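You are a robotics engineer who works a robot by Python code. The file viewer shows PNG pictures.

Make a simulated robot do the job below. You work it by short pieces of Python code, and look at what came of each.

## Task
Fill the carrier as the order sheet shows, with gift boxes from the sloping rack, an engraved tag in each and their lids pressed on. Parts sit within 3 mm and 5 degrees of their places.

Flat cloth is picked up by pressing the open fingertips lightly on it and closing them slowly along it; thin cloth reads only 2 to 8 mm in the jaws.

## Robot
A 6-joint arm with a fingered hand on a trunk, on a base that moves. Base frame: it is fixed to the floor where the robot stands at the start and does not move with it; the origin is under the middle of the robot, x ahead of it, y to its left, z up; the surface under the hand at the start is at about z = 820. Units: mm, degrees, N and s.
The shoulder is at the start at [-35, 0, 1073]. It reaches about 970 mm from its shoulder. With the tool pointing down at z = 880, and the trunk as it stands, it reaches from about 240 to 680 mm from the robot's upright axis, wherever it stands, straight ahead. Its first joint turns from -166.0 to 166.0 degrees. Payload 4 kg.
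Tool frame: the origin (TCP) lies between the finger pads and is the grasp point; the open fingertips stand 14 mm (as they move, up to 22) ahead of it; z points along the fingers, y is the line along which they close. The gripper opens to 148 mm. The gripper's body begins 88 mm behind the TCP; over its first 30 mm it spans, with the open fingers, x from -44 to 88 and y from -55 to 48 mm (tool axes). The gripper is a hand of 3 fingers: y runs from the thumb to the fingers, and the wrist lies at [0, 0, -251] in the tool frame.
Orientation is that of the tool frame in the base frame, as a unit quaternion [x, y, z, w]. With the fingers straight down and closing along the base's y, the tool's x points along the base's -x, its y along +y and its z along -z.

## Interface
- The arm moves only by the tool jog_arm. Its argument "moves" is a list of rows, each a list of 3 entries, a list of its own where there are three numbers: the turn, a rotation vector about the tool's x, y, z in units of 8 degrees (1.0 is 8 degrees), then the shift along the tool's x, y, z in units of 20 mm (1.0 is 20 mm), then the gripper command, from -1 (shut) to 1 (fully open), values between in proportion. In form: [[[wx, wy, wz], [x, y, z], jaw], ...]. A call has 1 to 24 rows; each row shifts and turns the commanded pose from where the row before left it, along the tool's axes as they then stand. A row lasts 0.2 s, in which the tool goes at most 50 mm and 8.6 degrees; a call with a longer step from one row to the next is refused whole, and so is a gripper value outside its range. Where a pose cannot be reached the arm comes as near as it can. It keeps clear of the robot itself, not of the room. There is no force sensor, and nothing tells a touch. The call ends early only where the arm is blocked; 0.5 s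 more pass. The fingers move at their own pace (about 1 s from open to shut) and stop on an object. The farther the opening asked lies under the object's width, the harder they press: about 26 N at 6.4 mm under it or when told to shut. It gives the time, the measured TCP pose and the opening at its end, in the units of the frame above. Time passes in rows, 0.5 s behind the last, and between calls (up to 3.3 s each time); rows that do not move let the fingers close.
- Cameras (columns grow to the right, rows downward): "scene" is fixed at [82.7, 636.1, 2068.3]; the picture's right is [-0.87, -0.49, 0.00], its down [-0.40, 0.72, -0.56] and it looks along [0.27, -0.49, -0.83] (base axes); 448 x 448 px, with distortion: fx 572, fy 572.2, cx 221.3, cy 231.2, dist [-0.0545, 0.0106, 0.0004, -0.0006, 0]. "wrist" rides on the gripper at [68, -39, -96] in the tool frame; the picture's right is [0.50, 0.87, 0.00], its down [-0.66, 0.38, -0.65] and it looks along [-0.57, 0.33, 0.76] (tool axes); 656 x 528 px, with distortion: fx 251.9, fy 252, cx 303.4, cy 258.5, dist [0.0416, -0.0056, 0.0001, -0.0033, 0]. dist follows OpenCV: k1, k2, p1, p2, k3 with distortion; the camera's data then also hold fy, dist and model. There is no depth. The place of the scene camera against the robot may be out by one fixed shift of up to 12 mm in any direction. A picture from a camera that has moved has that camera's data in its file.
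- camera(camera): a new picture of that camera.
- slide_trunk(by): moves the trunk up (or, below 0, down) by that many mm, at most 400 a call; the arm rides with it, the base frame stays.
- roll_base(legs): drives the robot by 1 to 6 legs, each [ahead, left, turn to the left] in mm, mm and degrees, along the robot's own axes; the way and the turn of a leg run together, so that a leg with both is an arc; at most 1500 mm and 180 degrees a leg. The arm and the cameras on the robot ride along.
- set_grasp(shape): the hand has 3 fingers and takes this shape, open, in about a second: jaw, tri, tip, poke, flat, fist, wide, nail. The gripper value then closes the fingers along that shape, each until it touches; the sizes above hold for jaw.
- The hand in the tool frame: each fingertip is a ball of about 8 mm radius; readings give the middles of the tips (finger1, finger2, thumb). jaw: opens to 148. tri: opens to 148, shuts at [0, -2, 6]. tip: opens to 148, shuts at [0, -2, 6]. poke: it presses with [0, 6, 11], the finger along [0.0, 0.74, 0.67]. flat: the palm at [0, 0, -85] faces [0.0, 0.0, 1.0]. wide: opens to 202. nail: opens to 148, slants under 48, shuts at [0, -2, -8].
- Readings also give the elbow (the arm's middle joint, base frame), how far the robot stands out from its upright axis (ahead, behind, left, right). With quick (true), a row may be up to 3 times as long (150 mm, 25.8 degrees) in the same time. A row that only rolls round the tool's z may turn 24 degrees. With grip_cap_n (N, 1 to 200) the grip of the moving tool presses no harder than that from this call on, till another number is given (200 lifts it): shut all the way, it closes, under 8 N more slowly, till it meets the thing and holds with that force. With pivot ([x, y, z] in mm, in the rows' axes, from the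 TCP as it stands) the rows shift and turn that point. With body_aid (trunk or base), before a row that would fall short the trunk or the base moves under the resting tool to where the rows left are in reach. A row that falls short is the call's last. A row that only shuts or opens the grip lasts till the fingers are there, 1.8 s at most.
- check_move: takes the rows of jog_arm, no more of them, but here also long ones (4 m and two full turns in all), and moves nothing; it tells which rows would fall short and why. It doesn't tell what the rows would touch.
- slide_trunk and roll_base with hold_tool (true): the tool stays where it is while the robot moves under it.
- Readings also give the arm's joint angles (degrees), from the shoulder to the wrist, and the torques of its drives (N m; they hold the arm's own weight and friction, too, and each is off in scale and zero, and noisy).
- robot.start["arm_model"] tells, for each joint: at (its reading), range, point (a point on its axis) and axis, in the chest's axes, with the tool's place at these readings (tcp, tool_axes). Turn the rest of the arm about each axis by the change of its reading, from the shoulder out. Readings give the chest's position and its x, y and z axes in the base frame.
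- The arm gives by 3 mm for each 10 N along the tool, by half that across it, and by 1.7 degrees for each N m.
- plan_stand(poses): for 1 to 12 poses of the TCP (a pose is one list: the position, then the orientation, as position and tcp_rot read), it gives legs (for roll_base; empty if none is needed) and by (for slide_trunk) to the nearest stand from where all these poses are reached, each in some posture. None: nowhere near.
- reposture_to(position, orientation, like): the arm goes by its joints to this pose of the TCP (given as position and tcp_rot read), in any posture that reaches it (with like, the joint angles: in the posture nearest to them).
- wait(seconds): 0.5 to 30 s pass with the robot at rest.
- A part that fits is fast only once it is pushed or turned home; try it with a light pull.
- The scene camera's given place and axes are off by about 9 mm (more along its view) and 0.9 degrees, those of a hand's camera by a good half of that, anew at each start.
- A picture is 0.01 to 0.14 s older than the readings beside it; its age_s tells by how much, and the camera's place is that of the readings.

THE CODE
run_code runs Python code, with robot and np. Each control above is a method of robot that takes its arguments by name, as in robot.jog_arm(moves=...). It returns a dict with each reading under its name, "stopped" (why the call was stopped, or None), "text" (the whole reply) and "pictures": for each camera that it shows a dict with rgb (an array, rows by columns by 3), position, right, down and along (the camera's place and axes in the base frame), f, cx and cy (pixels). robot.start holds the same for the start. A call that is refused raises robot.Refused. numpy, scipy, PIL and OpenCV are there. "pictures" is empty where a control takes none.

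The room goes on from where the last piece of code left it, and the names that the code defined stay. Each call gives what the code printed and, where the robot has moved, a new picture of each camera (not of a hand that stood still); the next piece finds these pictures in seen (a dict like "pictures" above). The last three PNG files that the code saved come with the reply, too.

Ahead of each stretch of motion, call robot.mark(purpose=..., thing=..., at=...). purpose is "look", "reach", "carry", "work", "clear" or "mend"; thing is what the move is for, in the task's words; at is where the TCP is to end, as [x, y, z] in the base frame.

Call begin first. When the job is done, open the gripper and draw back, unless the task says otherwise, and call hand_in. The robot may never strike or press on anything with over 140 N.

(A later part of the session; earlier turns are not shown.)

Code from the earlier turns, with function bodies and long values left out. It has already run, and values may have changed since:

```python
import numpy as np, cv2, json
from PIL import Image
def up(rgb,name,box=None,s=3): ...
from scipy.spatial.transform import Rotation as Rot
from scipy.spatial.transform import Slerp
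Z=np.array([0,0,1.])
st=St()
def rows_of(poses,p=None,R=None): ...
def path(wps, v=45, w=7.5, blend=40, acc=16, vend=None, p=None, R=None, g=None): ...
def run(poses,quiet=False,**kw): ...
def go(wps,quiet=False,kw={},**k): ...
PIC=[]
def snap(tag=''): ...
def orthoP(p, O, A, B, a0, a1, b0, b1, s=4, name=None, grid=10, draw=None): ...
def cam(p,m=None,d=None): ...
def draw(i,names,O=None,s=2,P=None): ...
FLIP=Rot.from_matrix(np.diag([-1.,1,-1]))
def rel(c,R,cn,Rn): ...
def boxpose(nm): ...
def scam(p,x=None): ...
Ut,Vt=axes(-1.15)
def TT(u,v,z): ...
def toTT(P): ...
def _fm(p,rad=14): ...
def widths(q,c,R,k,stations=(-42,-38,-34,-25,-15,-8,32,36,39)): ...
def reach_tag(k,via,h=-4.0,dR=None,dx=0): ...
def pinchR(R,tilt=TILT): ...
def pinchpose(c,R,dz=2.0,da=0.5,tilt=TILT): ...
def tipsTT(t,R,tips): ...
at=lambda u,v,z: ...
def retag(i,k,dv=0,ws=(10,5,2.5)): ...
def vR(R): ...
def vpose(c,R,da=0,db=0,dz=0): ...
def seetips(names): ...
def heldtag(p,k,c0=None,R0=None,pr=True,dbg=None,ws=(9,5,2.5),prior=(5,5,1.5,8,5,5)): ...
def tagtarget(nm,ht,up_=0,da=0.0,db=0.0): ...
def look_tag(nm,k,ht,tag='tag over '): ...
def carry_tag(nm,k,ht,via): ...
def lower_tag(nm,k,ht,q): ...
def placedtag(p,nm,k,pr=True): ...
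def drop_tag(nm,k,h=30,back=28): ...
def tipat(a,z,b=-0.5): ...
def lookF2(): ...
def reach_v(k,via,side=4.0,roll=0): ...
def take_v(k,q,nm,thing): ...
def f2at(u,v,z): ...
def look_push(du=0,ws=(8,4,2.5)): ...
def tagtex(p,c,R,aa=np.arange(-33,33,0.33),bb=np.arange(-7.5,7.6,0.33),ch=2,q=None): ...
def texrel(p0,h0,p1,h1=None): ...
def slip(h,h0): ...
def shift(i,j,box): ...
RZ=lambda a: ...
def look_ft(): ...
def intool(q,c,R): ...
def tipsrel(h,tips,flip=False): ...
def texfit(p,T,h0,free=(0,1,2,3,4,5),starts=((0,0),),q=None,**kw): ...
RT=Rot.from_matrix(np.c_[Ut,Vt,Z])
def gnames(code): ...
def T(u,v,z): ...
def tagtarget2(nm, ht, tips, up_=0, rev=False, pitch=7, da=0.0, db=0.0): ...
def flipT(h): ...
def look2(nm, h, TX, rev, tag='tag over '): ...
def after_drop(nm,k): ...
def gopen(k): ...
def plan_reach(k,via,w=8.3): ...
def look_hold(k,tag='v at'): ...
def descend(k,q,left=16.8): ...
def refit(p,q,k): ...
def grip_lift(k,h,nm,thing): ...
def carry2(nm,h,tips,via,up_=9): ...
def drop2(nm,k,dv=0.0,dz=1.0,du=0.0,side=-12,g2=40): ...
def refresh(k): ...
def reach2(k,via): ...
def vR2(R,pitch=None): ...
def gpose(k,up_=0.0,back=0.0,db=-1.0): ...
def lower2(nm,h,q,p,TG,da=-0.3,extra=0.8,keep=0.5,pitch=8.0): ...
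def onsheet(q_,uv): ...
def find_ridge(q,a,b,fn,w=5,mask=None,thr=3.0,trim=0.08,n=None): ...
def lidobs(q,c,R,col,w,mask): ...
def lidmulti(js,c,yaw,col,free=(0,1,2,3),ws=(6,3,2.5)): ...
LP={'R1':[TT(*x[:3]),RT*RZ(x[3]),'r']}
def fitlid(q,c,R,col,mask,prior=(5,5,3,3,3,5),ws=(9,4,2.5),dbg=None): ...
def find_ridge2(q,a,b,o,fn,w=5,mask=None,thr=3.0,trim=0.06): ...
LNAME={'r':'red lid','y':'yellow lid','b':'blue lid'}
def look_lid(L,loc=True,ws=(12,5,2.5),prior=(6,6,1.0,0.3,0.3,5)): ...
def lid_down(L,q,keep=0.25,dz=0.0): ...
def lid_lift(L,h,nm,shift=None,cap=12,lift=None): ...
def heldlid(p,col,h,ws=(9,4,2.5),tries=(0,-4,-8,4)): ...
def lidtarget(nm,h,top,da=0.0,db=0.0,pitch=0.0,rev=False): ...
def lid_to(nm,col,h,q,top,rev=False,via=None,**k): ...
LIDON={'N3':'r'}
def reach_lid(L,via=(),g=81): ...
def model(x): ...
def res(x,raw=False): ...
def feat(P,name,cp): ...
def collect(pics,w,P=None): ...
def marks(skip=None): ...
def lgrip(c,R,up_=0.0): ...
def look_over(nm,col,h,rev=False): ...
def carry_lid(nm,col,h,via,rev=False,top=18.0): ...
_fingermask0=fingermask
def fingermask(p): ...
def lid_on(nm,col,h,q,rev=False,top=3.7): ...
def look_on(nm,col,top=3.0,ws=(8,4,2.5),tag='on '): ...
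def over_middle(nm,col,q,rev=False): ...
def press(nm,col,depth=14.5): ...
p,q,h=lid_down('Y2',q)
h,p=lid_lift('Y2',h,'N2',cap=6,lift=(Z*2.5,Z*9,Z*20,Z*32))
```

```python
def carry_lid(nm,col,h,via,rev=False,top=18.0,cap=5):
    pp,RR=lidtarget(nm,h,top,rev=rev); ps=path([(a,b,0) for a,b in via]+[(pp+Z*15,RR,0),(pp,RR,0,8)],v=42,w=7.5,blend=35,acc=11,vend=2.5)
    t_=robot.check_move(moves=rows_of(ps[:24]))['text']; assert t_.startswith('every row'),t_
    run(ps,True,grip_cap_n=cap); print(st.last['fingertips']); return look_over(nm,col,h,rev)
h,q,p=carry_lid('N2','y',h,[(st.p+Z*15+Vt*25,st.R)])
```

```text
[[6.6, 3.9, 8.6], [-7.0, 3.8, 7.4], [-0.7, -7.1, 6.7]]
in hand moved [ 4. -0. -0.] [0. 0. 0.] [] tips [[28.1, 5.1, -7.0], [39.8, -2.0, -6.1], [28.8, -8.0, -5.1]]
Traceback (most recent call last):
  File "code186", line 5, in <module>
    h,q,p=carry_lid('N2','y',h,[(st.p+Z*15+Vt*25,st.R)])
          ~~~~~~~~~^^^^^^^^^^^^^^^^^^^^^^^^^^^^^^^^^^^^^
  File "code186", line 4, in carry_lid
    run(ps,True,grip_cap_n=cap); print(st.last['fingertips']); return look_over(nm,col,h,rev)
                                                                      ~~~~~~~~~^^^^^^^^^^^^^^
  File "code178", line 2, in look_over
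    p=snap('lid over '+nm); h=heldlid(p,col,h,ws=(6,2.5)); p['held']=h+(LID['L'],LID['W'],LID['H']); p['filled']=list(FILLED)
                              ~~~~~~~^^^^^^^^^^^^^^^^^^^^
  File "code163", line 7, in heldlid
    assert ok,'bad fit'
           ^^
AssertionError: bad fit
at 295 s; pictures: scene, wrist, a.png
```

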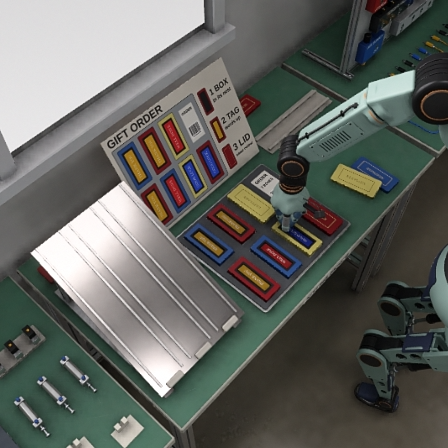

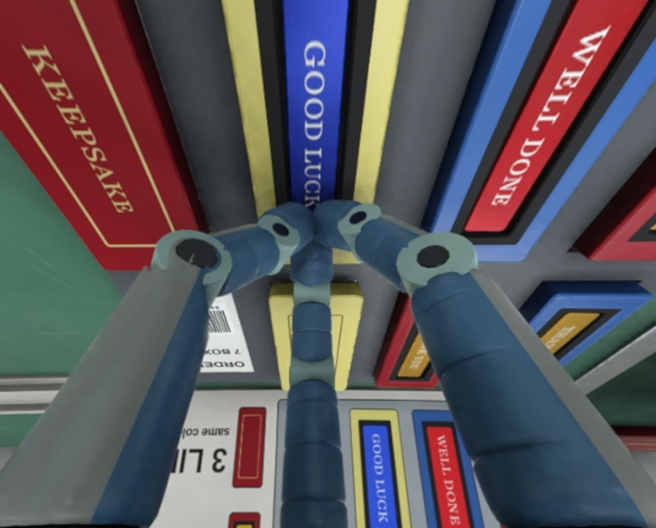

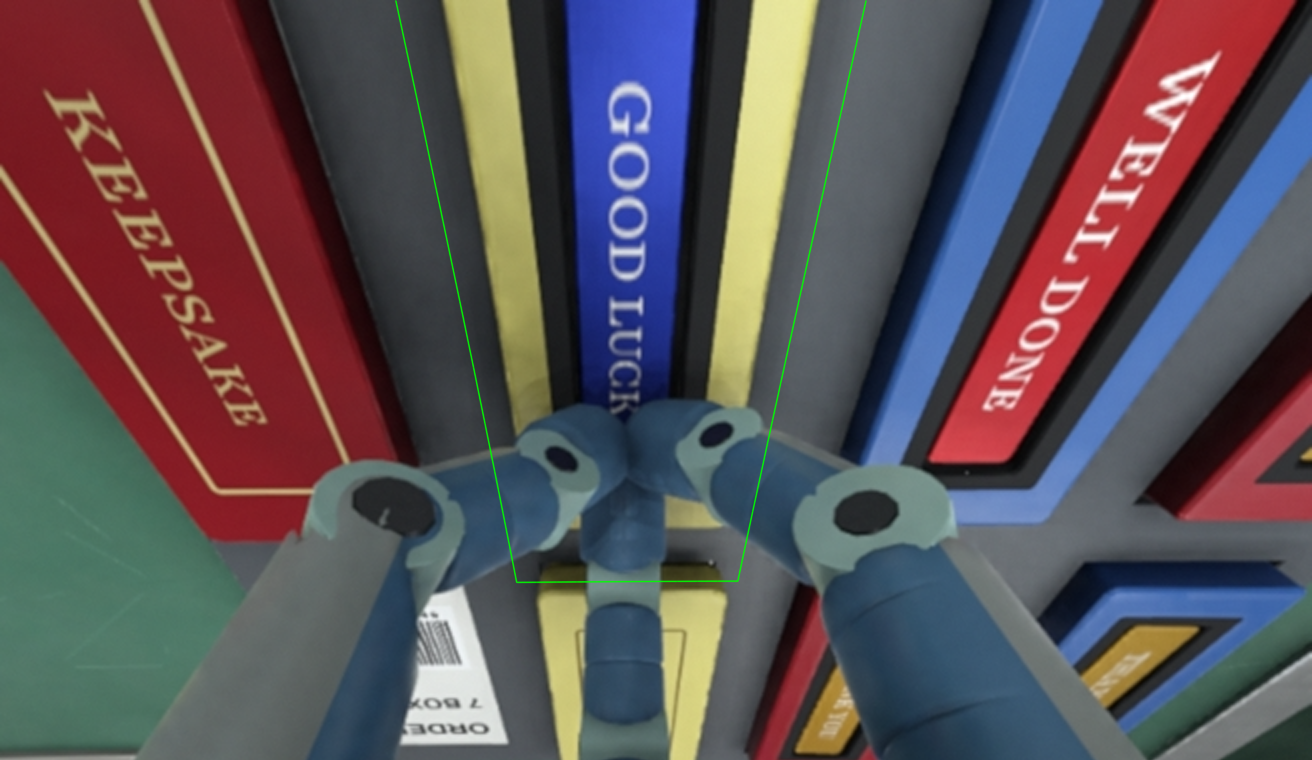

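```python
sc=scam(seen['scene']); up(seen['scene']['rgb'],'a.png',(300,130,420,230),8)
orthoP(sc,Z*833,Ut,Vt,200,450,-500,-240,3.6,'b.png',grid=20)
print(toTT(st.p),[toTT(PIC[-2]['cp']).round(0)])
```

```text
[ 374.5434871  -105.1045271   866.07654708] [array([ 374., -516.,  868.])]
at 295 s; pictures: a.png, b.png
```

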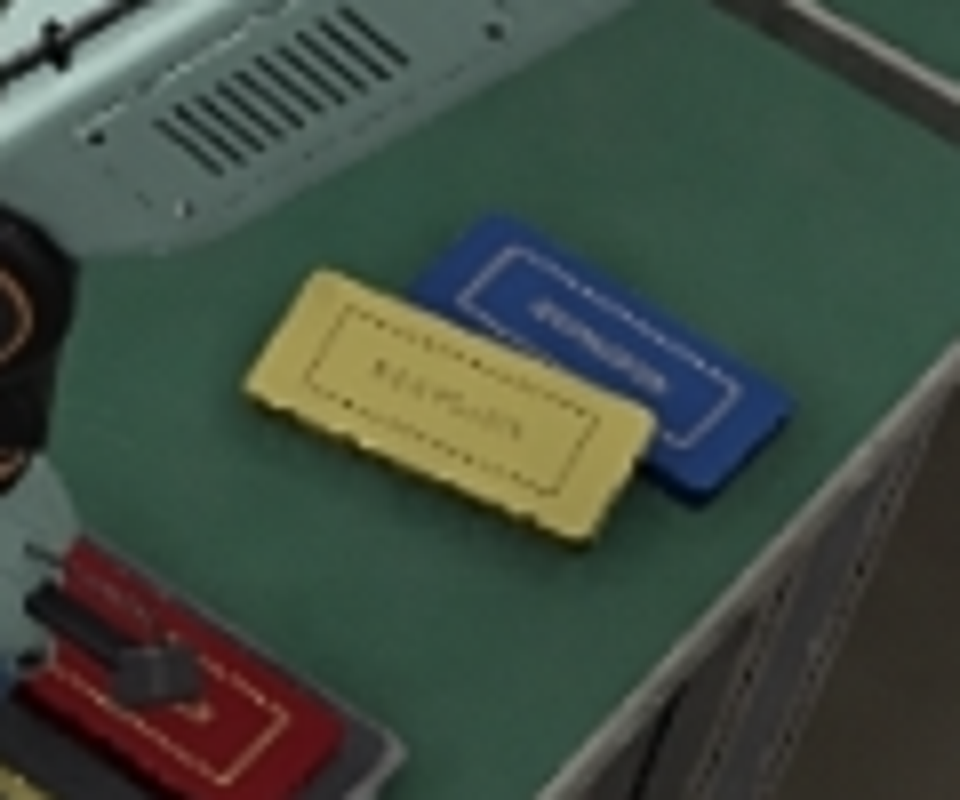

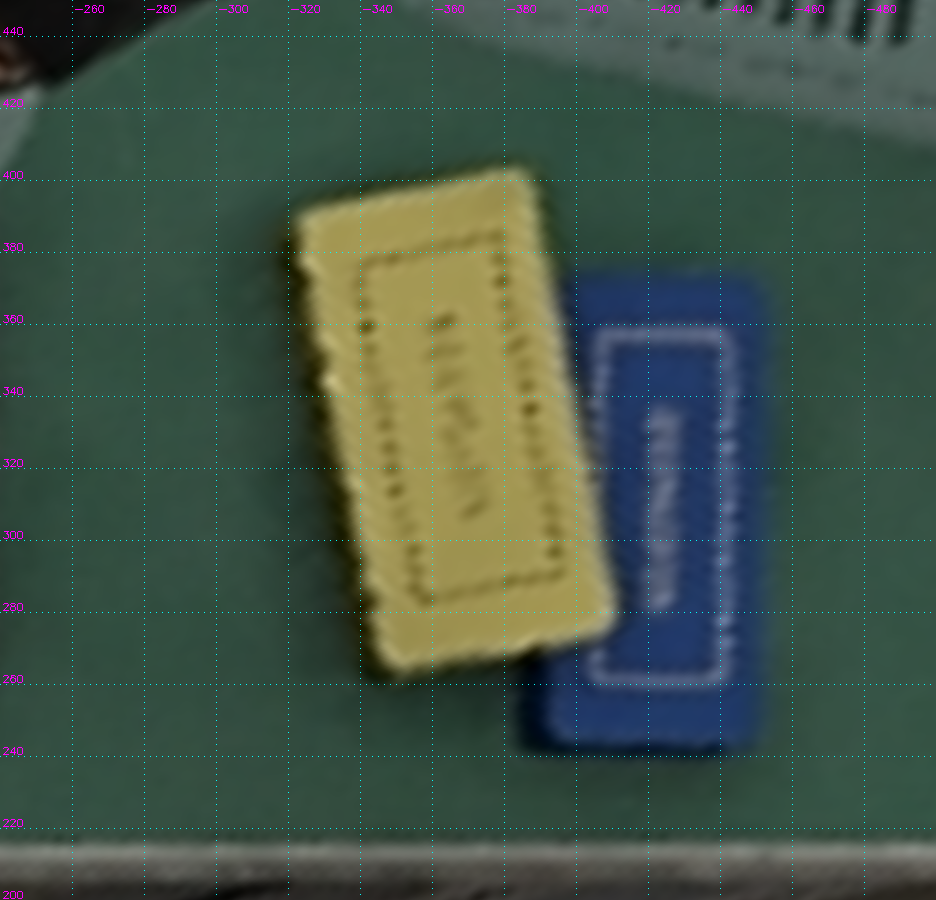

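```python
S0=TT(246,-370,838.5); Rb=vR2(RT,0)
robot.mark(purpose='mend',thing='fallen yellow lid',at=S0.round().tolist())
ps=path([(st.p+Z*26-Vt*20,Rb,0),(S0+Z*52+Ut*8,Rb,0),(S0+Z*28,Rb,0,12)],v=42,blend=25,vend=3)
print(robot.check_move(moves=rows_of(ps))['text'][:200]); run(ps,True)
p=snap('fallen lid'); q=cam(p)
Rl=RT*RZ(10.7)*Rot.from_euler('x',-10,degrees=True)
c,R,info=fitlid(q,TT(334,-362,838),Rl,'y',_fm(p,11),prior=(6,6,3,4,3,5),ws=(14,6,2.5),dbg='a.png'); print(toTT(c).round(1),(RT.inv()*R).as_euler('ZYX',degrees=True).round(1),info)
print([toTT(c+R.apply([a,b,0])).round(0).tolist() for a in(-65.7,65.7) for b in (29.7,-29.7)])
```

```text
every row is in reach
fingertips at the last pose, as now bent (base frame): [[149.0, -410.0, 859.0], [160.0, -420.0, 859.0], [147.0, -423.0, 859.0]]
[ 334.3 -362.5  840.1] [ 9.5  1.1 -9.8] [(1, 3, 0.02), (3, 28, 0.05)]
[[265.0, -344.0, 836.0], [274.0, -402.0, 847.0], [394.0, -323.0, 834.0], [404.0, -381.0, 844.0]]
at 298 s; pictures: scene, wrist, a.png
```

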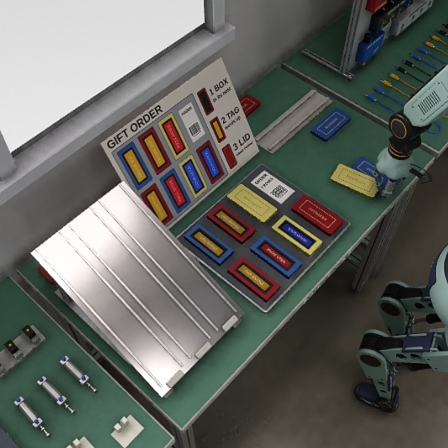

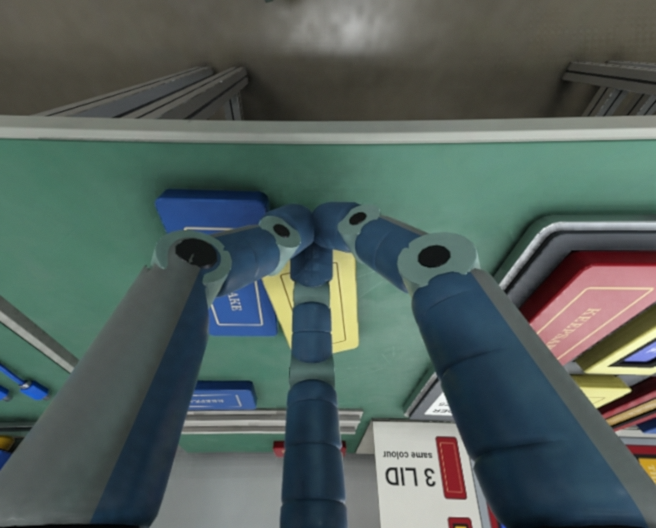

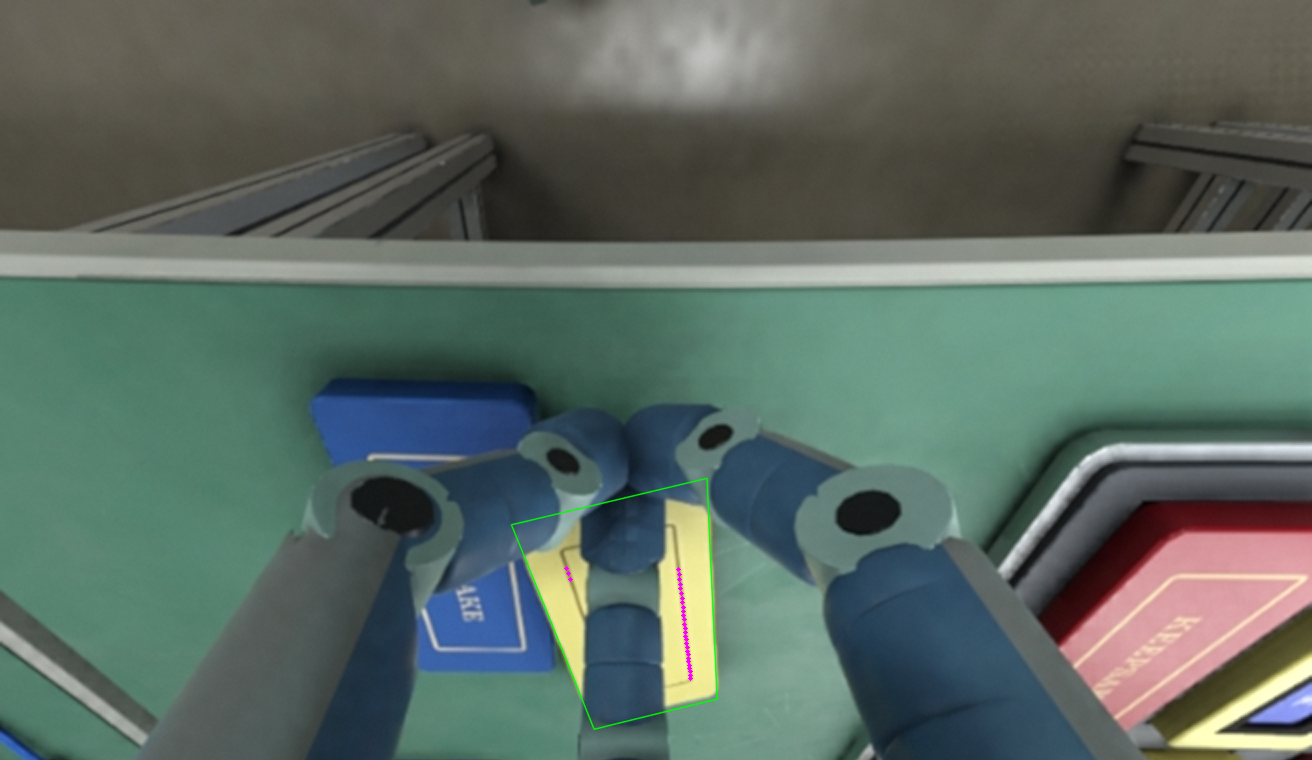

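```python
S0=TT(236,-371,838.8); dirv=Ut*np.cos(np.radians(20))+Vt*np.sin(np.radians(20))
robot.mark(purpose='mend',thing='fallen yellow lid',at=(S0+dirv*55).round().tolist())
r=go([(S0+Z*10,Rb,0,12),(S0,Rb,0,6),(S0+dirv*55,Rb,0,11)],blend=4,vend=4)
sc=scam(robot.camera(camera='scene')['pictures']['scene']); orthoP(sc,Z*833,Ut,Vt,220,490,-480,-240,3.2,'b.png',grid=20)
p=snap('fallen lid'); q=cam(p); orthoP(q,Z*833,Ut,Vt,220,490,-480,-240,3.2,'a.png',grid=20);
```

```text
t 300.4 stop None uvz [ 280.5 -357.3  838. ] err [ 0.1  0.6 -0.8] [-0.32  0.13 -0.04] w 0.1 tips [[6.2, 5.1, 7.4], [-6.1, 4.0, 7.1], [0.1, -5.7, 6.0]] q [16.5, 14.5, 0.0, 136.0, 6.8, 20.4, -68.9] tq [0.53, -12.4, -0.06, -2.97, 0.1, -0.05, -0.04]
at 300 s; pictures: scene, wrist, b.png, a.png
```

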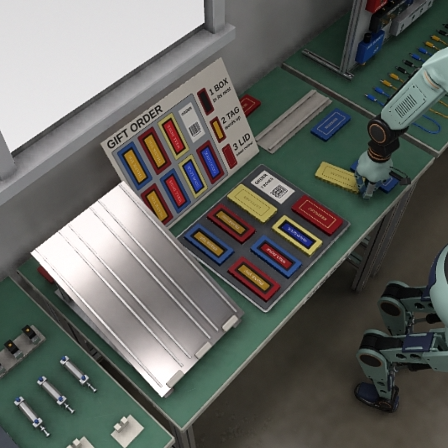

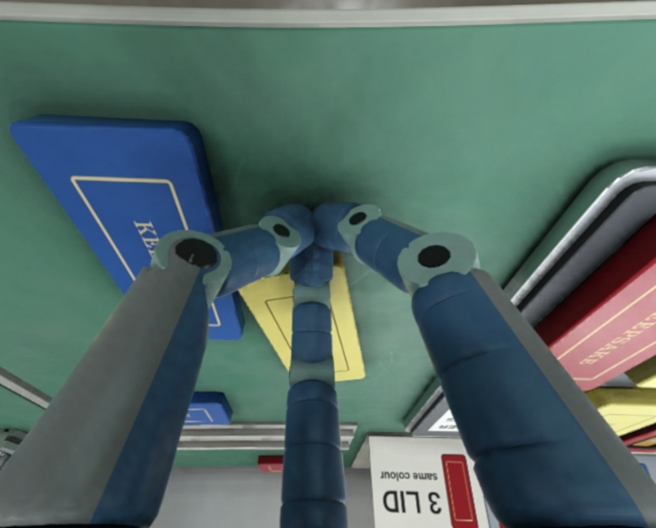

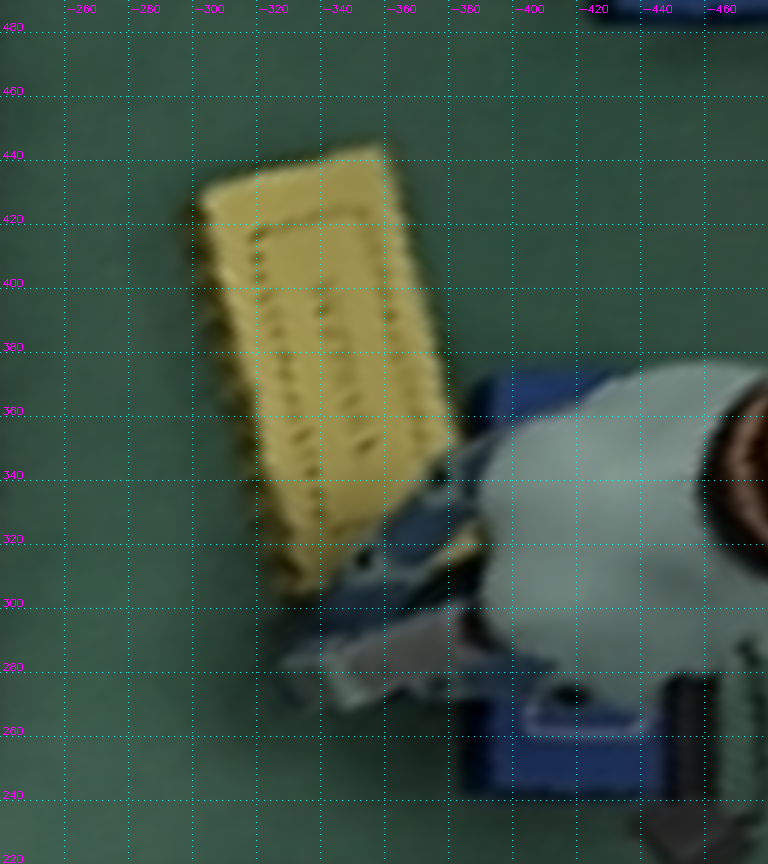

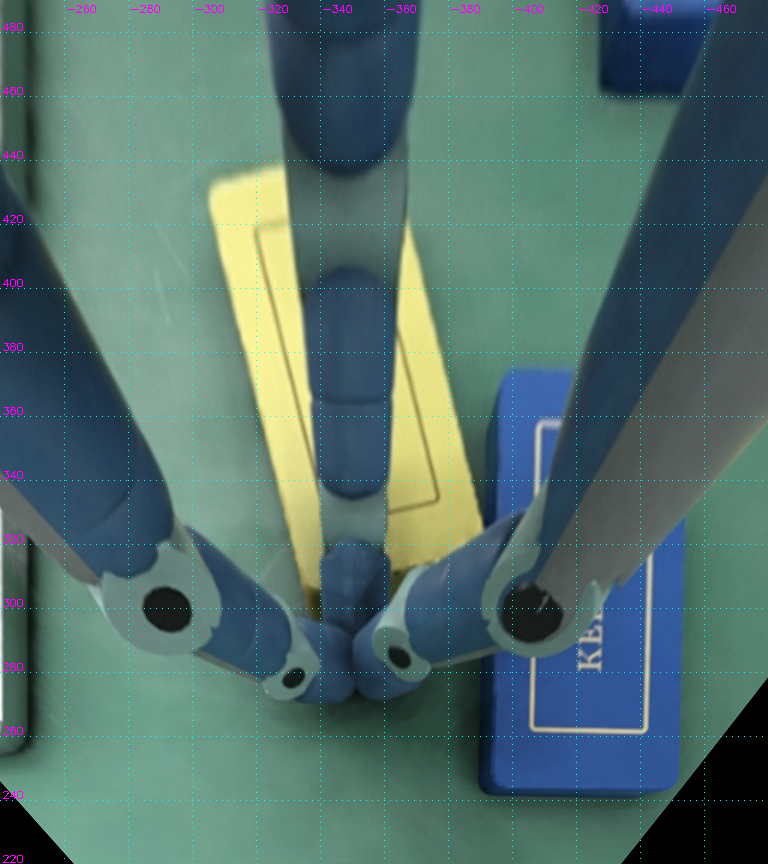

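```python
dirv=Ut*np.cos(np.radians(15))+Vt*np.sin(np.radians(15)); S1=st.p+dirv*31
def lgrip(c,R,up_=0.0): return c+R.apply([0,13.6,1.8+up_]),R*FLIP
LP['Y2'][:2]=TT(404,-341,833),RT*RZ(10); pp,RR=lgrip(*LP['Y2'][:2])
robot.mark(purpose='mend',thing='fallen yellow lid',at=pp.round().tolist())
Rm=Slerp([0,1],Rot.concatenate([Rb,RR]))([0.15])[0]
ps=path([(S1,Rb,0,11)],vend=3)+path([(S1-dirv*4+Z*14,Rb,0,14),(S1+Z*36+dirv*12,Rm,30),(pp+Z*42,RR,96),(pp+Z*24,RR,96,12)],p=S1,v=30,w=8.2,blend=15,vend=3)
run(ps,True)
p,q,h=look_lid('Y2',ws=(20,10,5,2.5),prior=(8,8,1,0.3,0.3,8))
```

```text
Y2 [ 401.9 -345.   833. ] [-0.02 -0.14 10.41] [(0, 12, 0.04), (1, 33, 0.03), (2, 12, 0.04), (3, 33, 0.03)]
TCP in lid [ 2.11 16.43 24.8 ] tips [[-45.5, 44.5, 19.7], [50.3, 44.1, 18.4], [1.9, -38.2, 19.1]] true-cmd [-0.64 -0.83 -1.03]
at 303 s; pictures: scene, wrist, a.png
```

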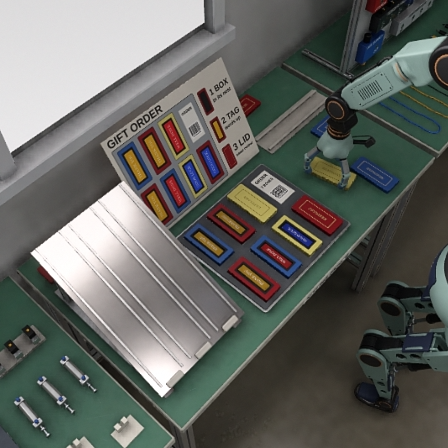

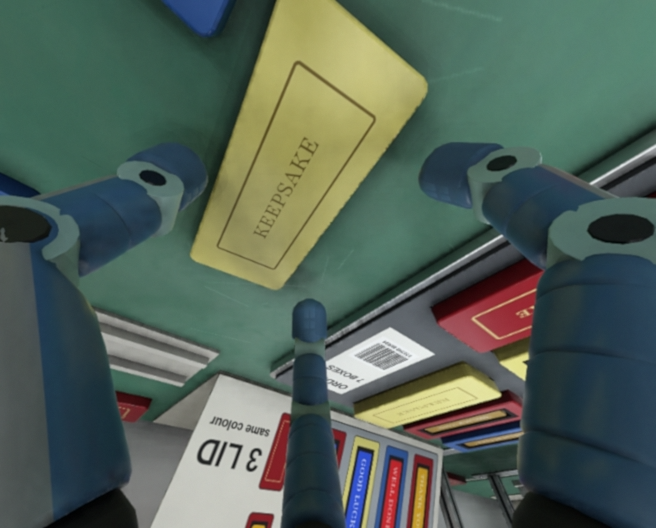

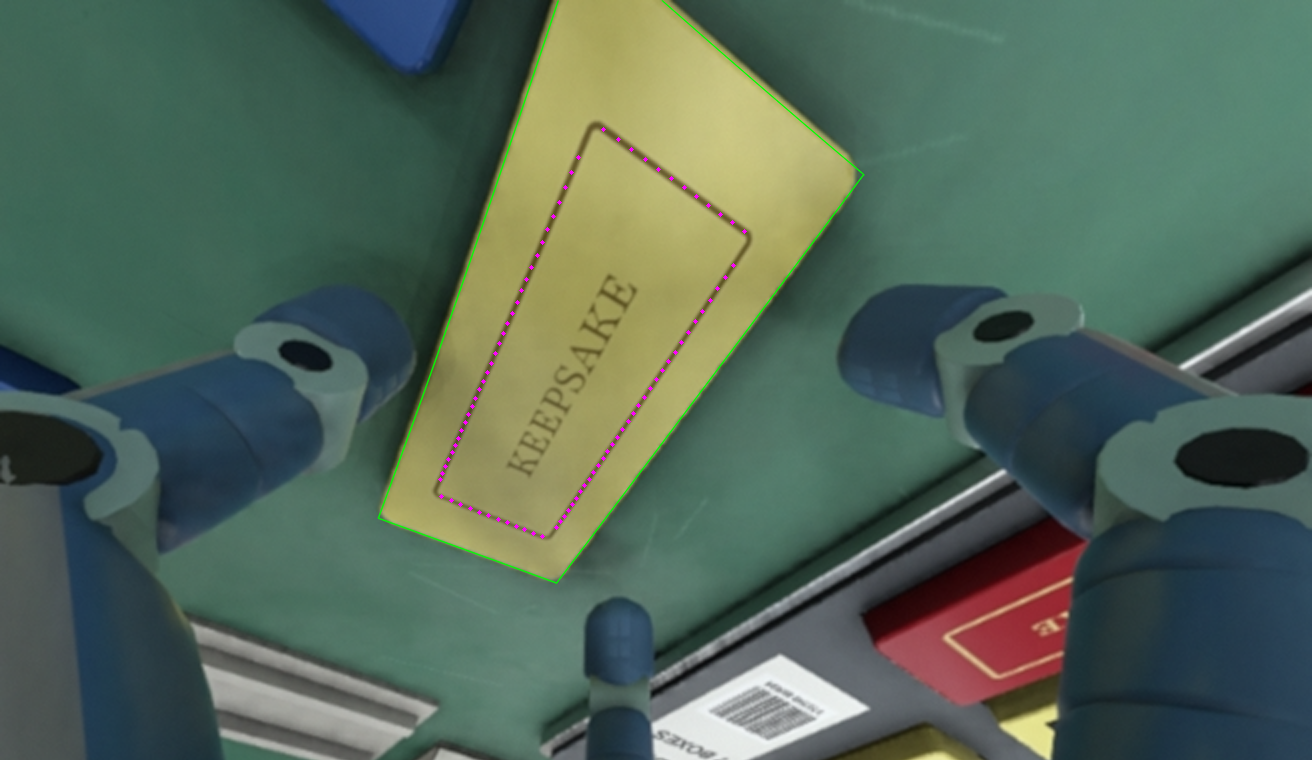

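```python
def lgrip(c,R,up_=0.0): return c+R.apply([0,13.3,1.5+up_]),R*FLIP
p,q,h=lid_down('Y2',q,keep=0.2)
```

```text
[0.46, -14.76, 0.1, -3.65, 0.13, -0.05, -0.04] [[47.8, 27.8, 5.2], [-48.0, 27.9, 6.3], [0.2, -56.4, 6.0]]
Y2 [ 401.8 -345.2  833.2] [-0.03 -0.15 10.42] [(0, 12, 0.04), (1, 33, 0.01), (2, 12, 0.03), (3, 33, 0.01)]
TCP in lid [-0.16 13.71  2.16] tips [[-48.1, 41.4, -2.8], [47.7, 41.7, -4.3], [-0.2, -42.7, -3.9]] true-cmd [-0.86 -0.53 -0.13]
at 304 s; pictures: scene, wrist, a.png
```

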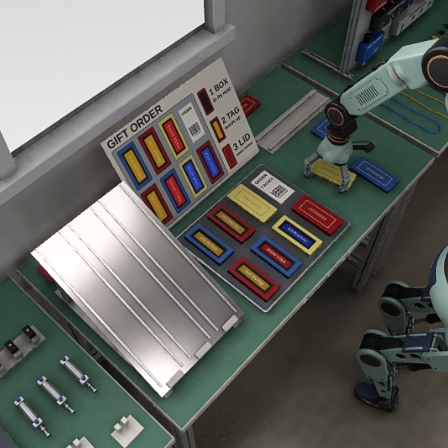

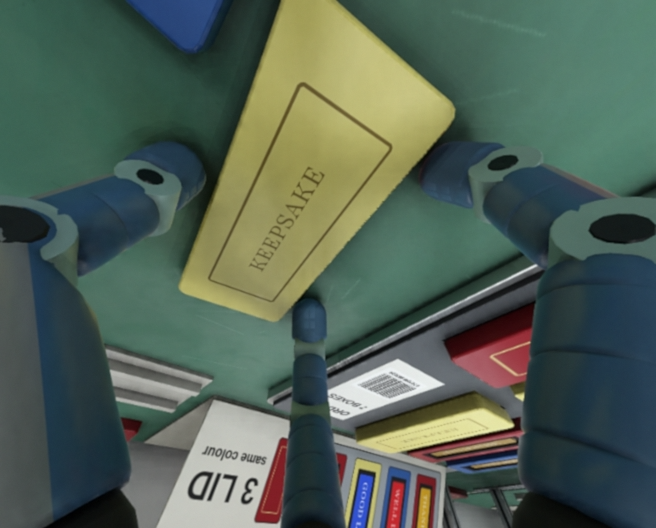

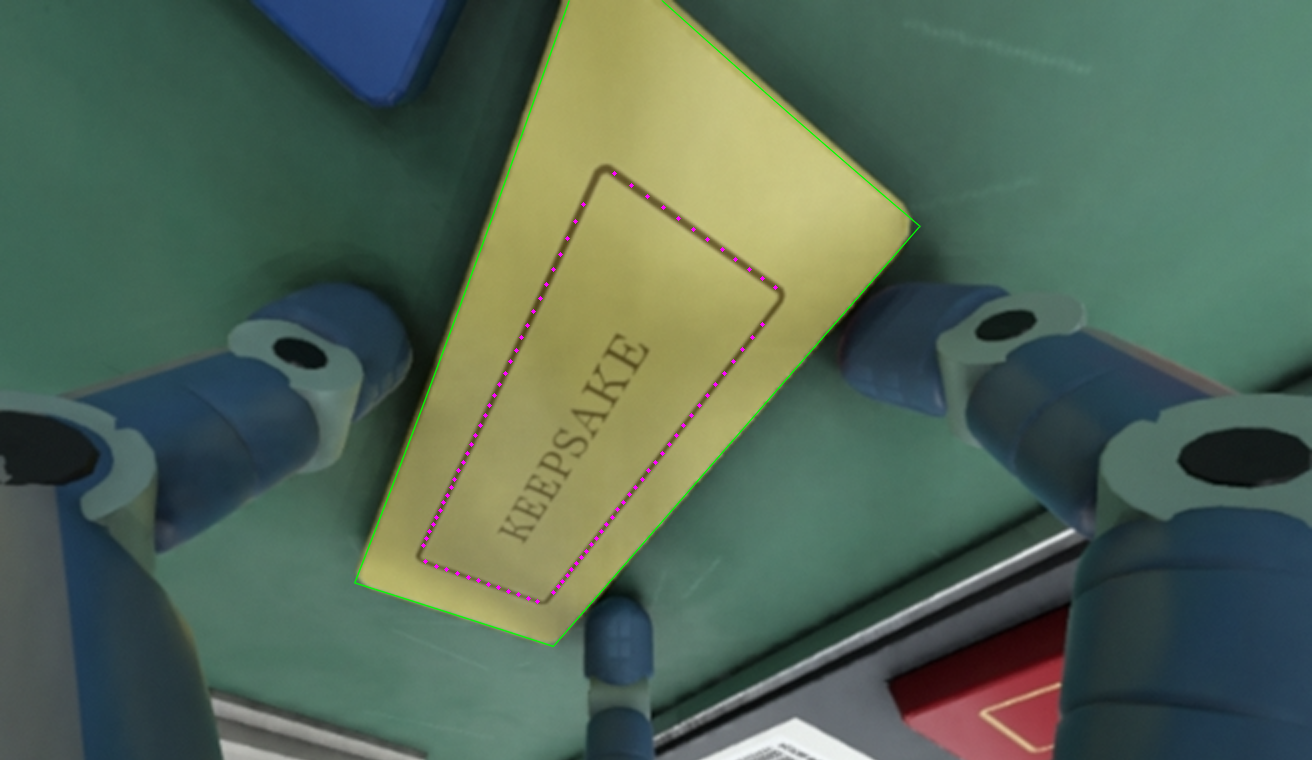

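```python
r=run([(st.p,st.R,0)],True,grip_cap_n=12); print(r['grip_width'],r['fingertips'],r['joint torques'])
p=snap('lid grip'); h=heldlid(p,'y',h)
```

```text
74.5 [[35.7, 22.5, 4.4], [-35.1, 23.6, 4.9], [0.0, -46.8, 6.1]] [0.39, -15.29, 0.03, -4.22, -0.05, -0.04, 0.05]
in hand moved [0.23 2.37 0.74] [-0.14  0.06  0.02] [(0, 12, 0.04), (1, 33, 0.01), (2, 12, 0.03), (3, 33, 0.01)] tips [[-36.2, 33.8, -2.8], [34.6, 35.0, -3.5], [-0.3, -35.4, -4.8]]
at 306 s; pictures: scene, wrist, a.png
```

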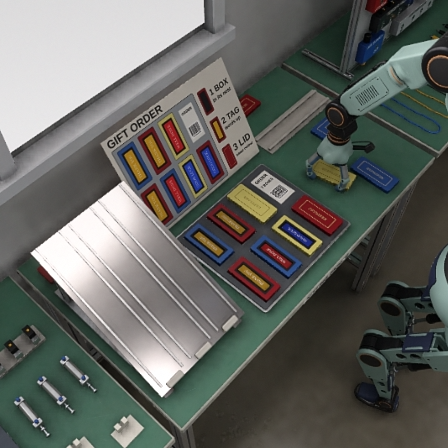

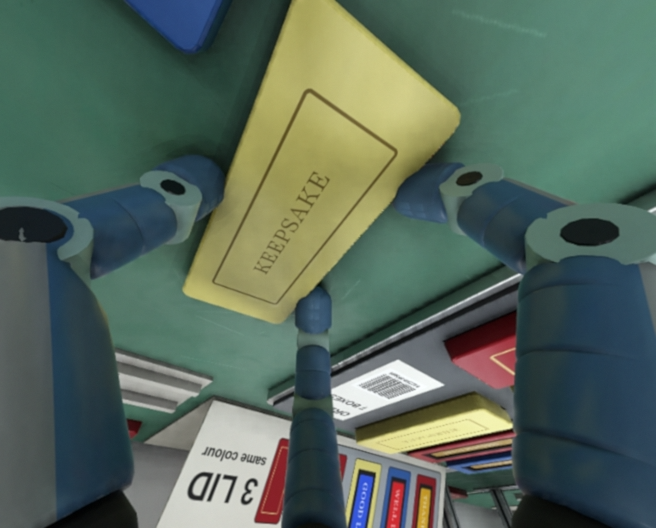

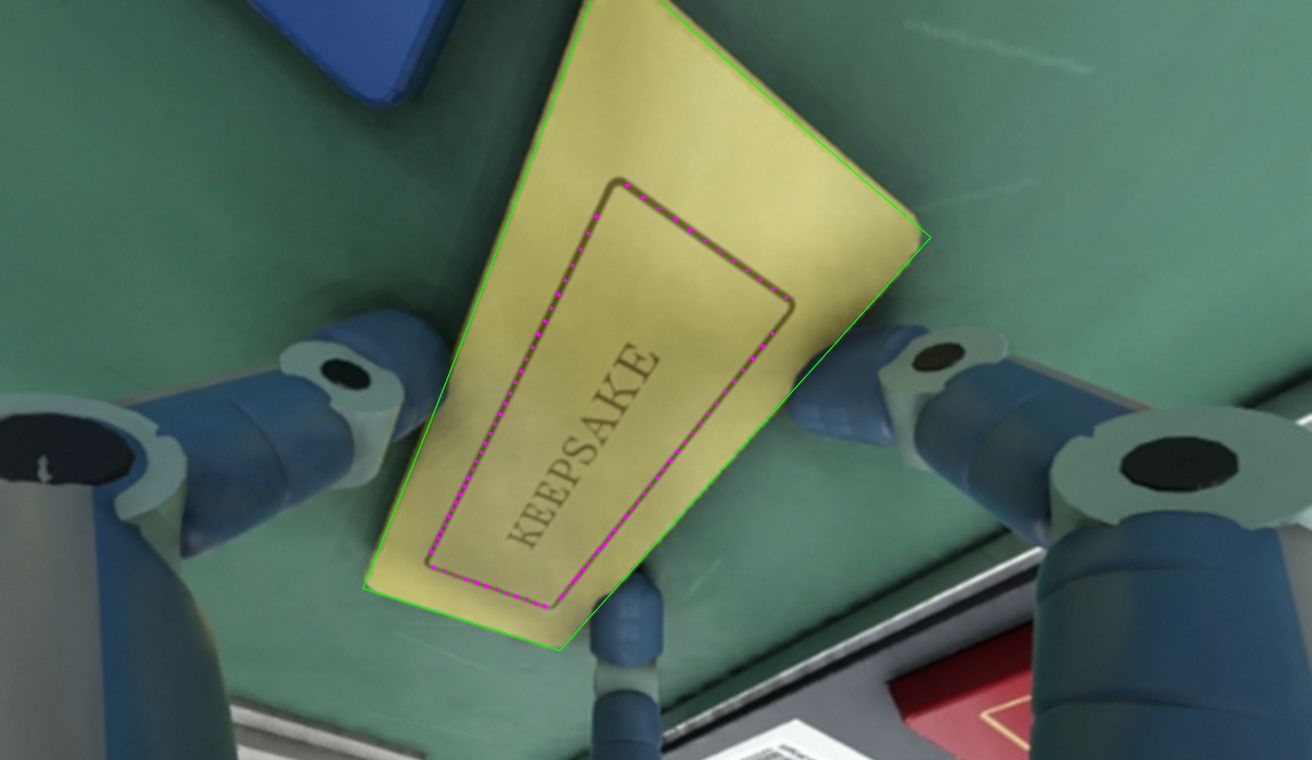

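```python
robot.mark(purpose='carry',thing='yellow lid',at=(boxpose('N2')[0]+Vt*11+Z*5).round().tolist())
r=run([(st.p+v_,st.R,0) for v_ in (Z*2.5,Z*9,Z*20,Z*32)],True); print(r['grip_width'],r['fingertips'])
p=snap('lid lift'); h=heldlid(p,'y',h,ws=(6,2.5))
```

```text
69.7 [[31.1, 20.6, 5.7], [-30.1, 21.2, 5.1], [0.0, -47.6, 5.4]]
in hand moved [-0.1  -1.36 -0.26] [ 0.05 -0.44  0.06] [(0, 12, 0.04), (1, 33, 0.01), (2, 12, 0.02), (3, 31, 0.01)] tips [[-31.5, 33.3, -3.6], [29.7, 34.0, -3.7], [-0.3, -34.9, -3.8]]
at 307 s; pictures: scene, wrist, a.png
```

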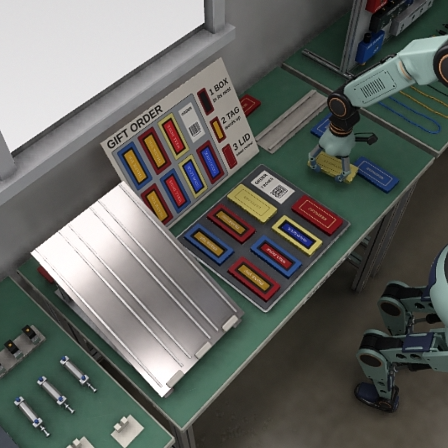

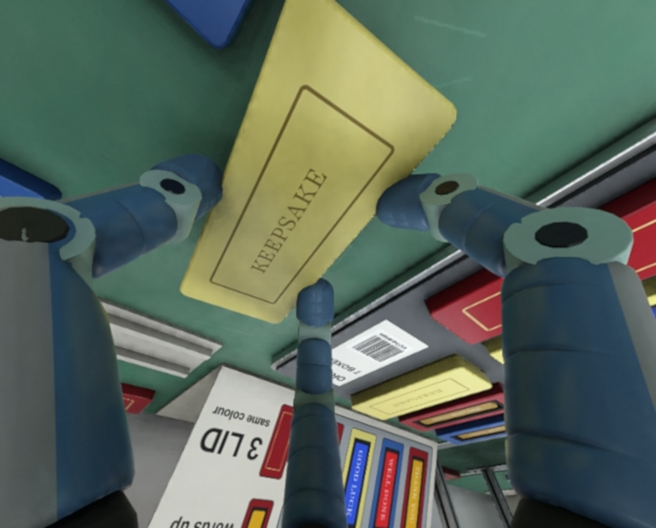

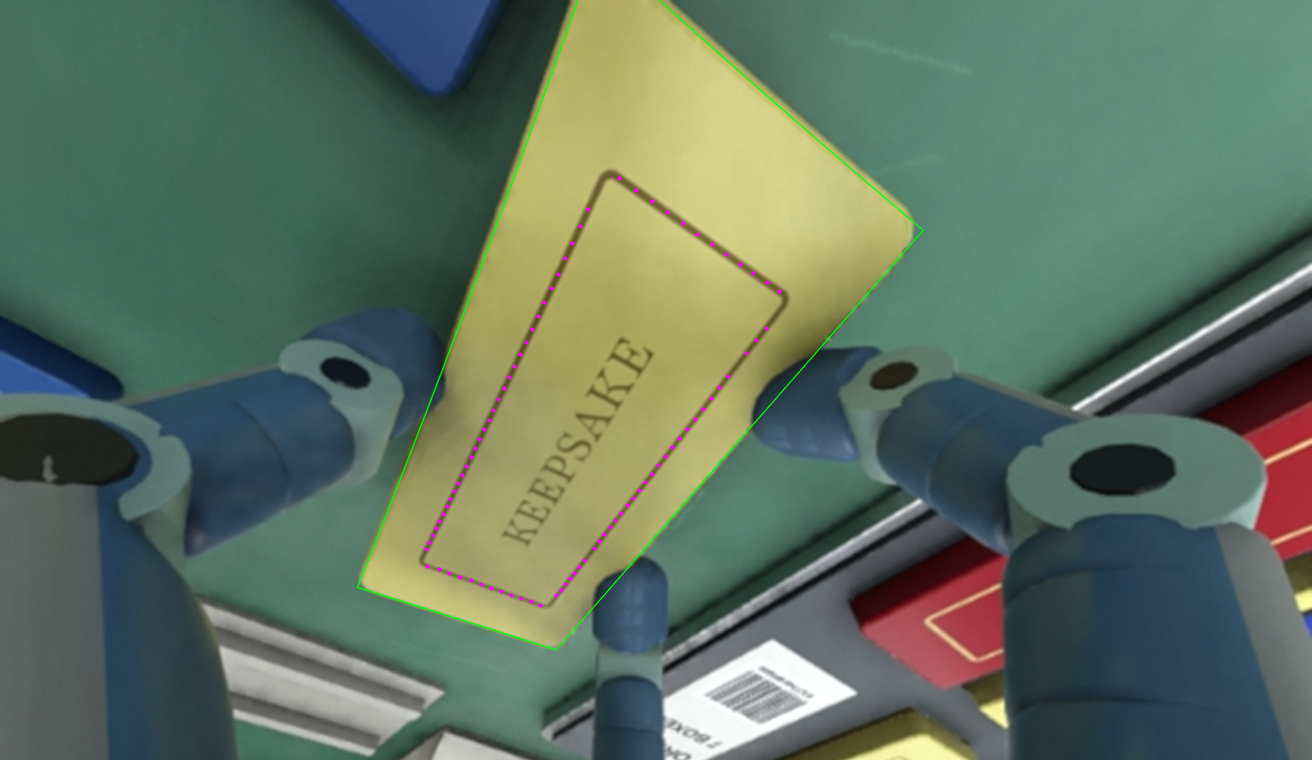

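```python
def fingermask(p): return _fingermask0(p,12)
h,q,p=carry_lid('N2','y',h,[(st.p+Z*15+Vt*22,st.R)],cap=12)
im=draw(len(PIC)-1,marks('N2'),collect({len(PIC)-1:marks('N2')},2.5)); Image.fromarray(im).save('a.png')
```

```text
[[31.1, 20.0, 4.7], [-30.1, 21.2, 5.1], [0.0, -47.6, 5.4]]
in hand moved [ 0.   -0.1  -0.04] [-0.01  0.08  0.08] [(0, 12, 0.04), (1, 33, 0.01), (2, 12, 0.03), (3, 30, 0.01)] tips [[-31.4, 32.8, -2.6], [29.8, 34.0, -3.6], [-0.3, -34.8, -3.8]]
seen [('label', 3, 30), ('pF1', 0, 30), ('pF1', 1, 25), ('pF1', 3, 5), ('pF0', 1, 16), ('pF0', 2, 30), ('pF0', 3, 30), ('pN1', 0, 29), ('pN1', 1, 18), ('pN1', 3, 16), ('pN0', 0, 30), ('pN0', 1, 13), ('pN0', 3, 11), ('LN3', 0, 5), ('LN3', 3, 22), ('LF2', 0, 12), ('LF2', 1, 33), ('LF2', 2, 12), ('LF2', 3, 33)] d [-0.1   0.44 -0.83  0.02 -0.03 -0.05]
lid vs box (array([-1.18, -0.04, 16.97]), array([-0.16, -0.04,  0.36])) ends [[63.8, 0.4, 17.0], [-66.2, -0.4, 16.9]] true-cmd [-1.25  0.06 -1.03] [-0.17 -0.08  0.28] [-0.34, -15.98, 0.09, -4.65, 0.13, -0.03, -0.01]
at 310 s; pictures: scene, wrist, a.png
```

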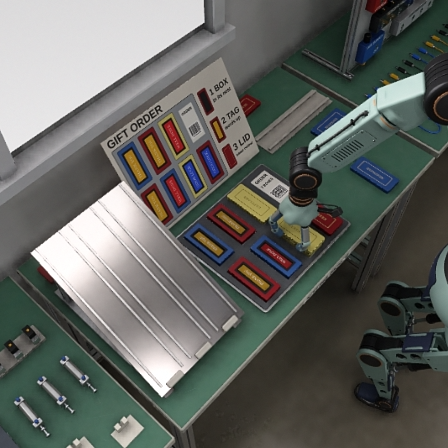

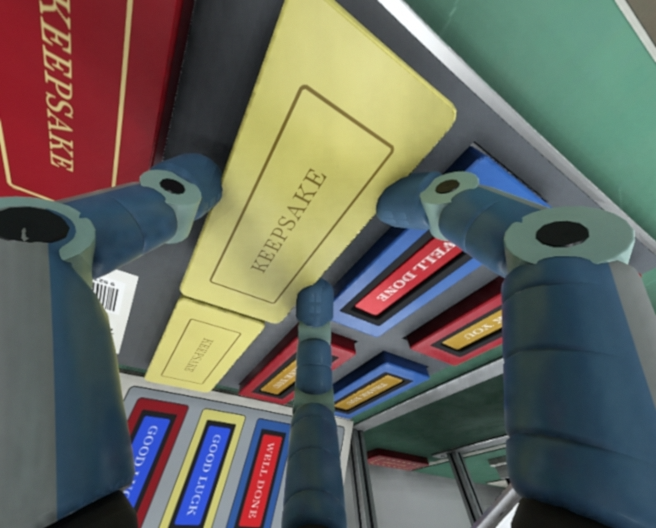

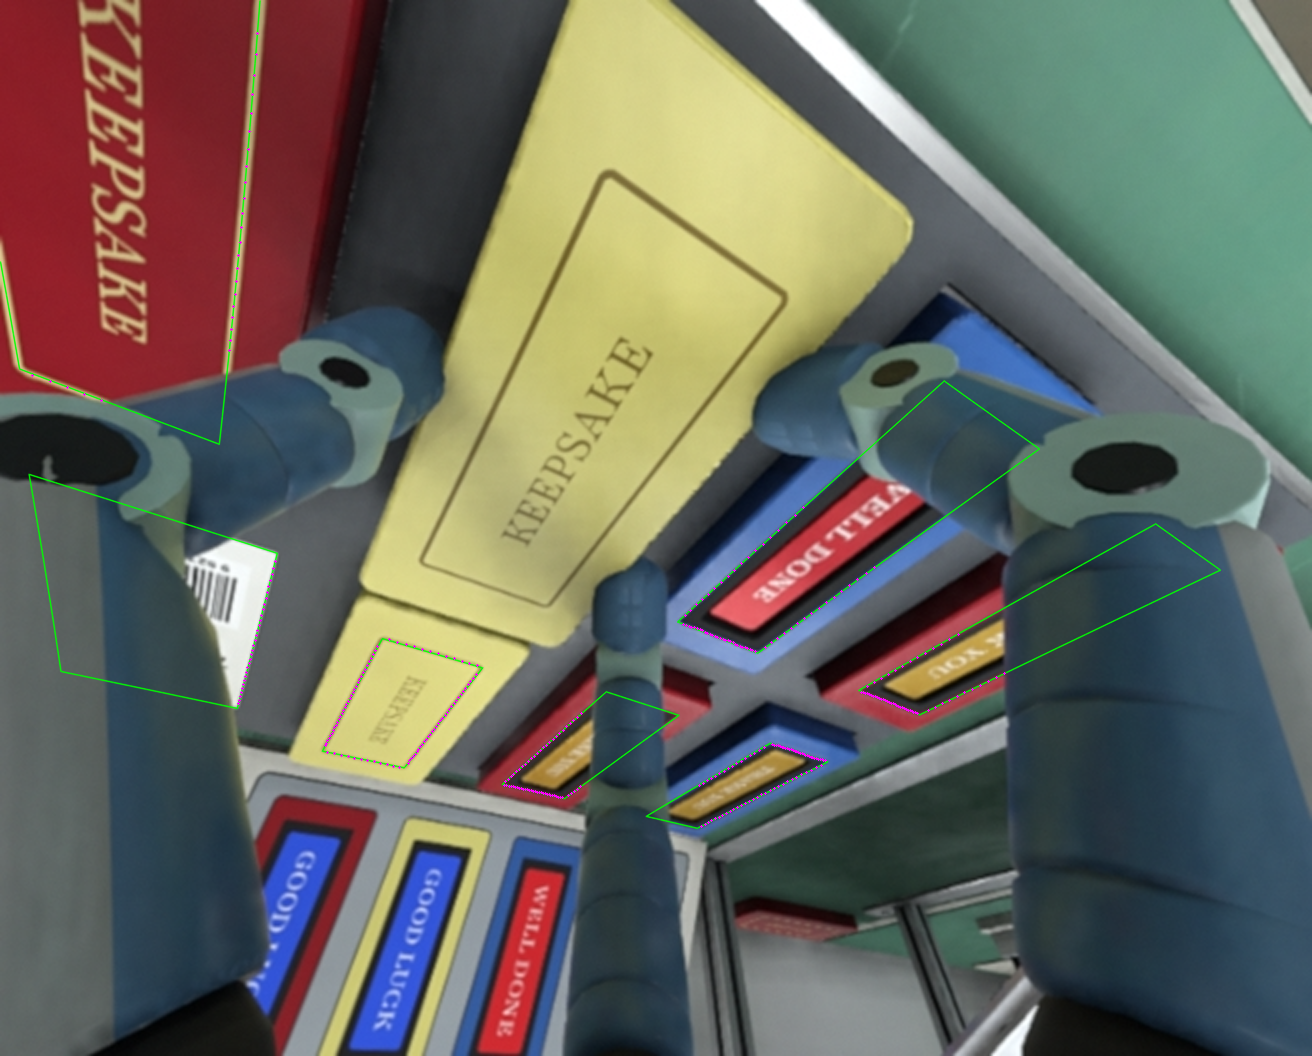

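```python
def off(nm,h,q,rev=False):
    c,R=boxpose(nm); R=R*RZ(180) if rev else R; return rel(q['t']+q['R'].apply(h[0]),q['R']*h[1],c,R)
h,q,p=lid_to('N2','y',h,q,13.4)
d,a=off('N2',h,q); assert np.abs(d[:2]).max()<1.2 and np.abs(a).max()<0.8
h,q,p=lid_on('N2','y',h,q)
```

```text
move [ 1.3  0.  -3.5]
in hand moved [-0.   -0.    0.01] [-0.02  0.   -0.  ] [(0, 12, 0.04), (1, 33, 0.01), (2, 12, 0.03), (3, 30, 0.02)] tips [[-31.4, 32.8, -2.6], [29.8, 34.0, -3.6], [-0.3, -34.8, -3.8]]
seen [('label', 3, 30), ('pF1', 0, 30), ('pF1', 1, 24), ('pF1', 3, 4), ('pF0', 1, 17), ('pF0', 2, 30), ('pF0', 3, 30), ('pN1', 0, 30), ('pN1', 1, 18), ('pN1', 3, 16), ('pN0', 0, 30), ('pN0', 1, 13), ('pN0', 3, 9), ('LN3', 0, 4), ('LN3', 3, 22), ('LF2', 0, 12), ('LF2', 1, 33), ('LF2', 2, 12), ('LF2', 3, 33)] d [ 0.11  0.34 -0.31 -0.02  0.01 -0.  ]
lid vs box (array([-0.  , -0.05, 13.08]), array([-0.18, -0.02, -0.15])) ends [[65.0, -0.2, 13.1], [-65.0, 0.1, 13.1]] true-cmd [-1.21  0.02 -1.39] [-0.33 -0.06  0.13] [-0.35, -16.46, 0.22, -4.81, 0.02, -0.03, 0.0]
move [-0.   0.  -9.3]
[[31.1, 20.0, 4.7], [-30.1, 21.2, 5.1], [0.0, -47.6, 5.4]]
in hand moved [0.01 0.02 0.04] [-0.07 -0.06  0.02] [(0, 12, 0.03), (1, 33, 0.02), (2, 12, 0.03), (3, 30, 0.01)] tips [[-31.4, 32.8, -2.6], [29.8, 34.0, -3.6], [-0.3, -34.8, -3.9]]
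seen [('label', 3, 21), ('pF1', 0, 30), ('pF1', 1, 24), ('pF1', 3, 4), ('pF0', 1, 18), ('pF0', 2, 30), ('pF0', 3, 30), ('pN1', 0, 30), ('pN1', 1, 19), ('pN1', 3, 17), ('pN0', 0, 30), ('pN0', 1, 13), ('pN0', 3, 8), ('LN3', 3, 21), ('LF2', 0, 12), ('LF2', 1, 33), ('LF2', 2, 12), ('LF2', 3, 33)] d [ 0.41  0.16  0.27 -0.12 -0.07  0.03]
lid vs box (array([ 0.33, -0.29,  3.85]), array([ 0.09,  0.25, -0.11])) ends [[65.3, -0.4, 3.6], [-64.7, -0.2, 4.1]] true-cmd [-0.85 -0.29 -1.25] [-0.1  0.2  0. ] [-1.08, -15.89, 0.1, -4.56, -0.03, 0.06, 0.06]
at 312 s; pictures: scene, wrist, a.png
```

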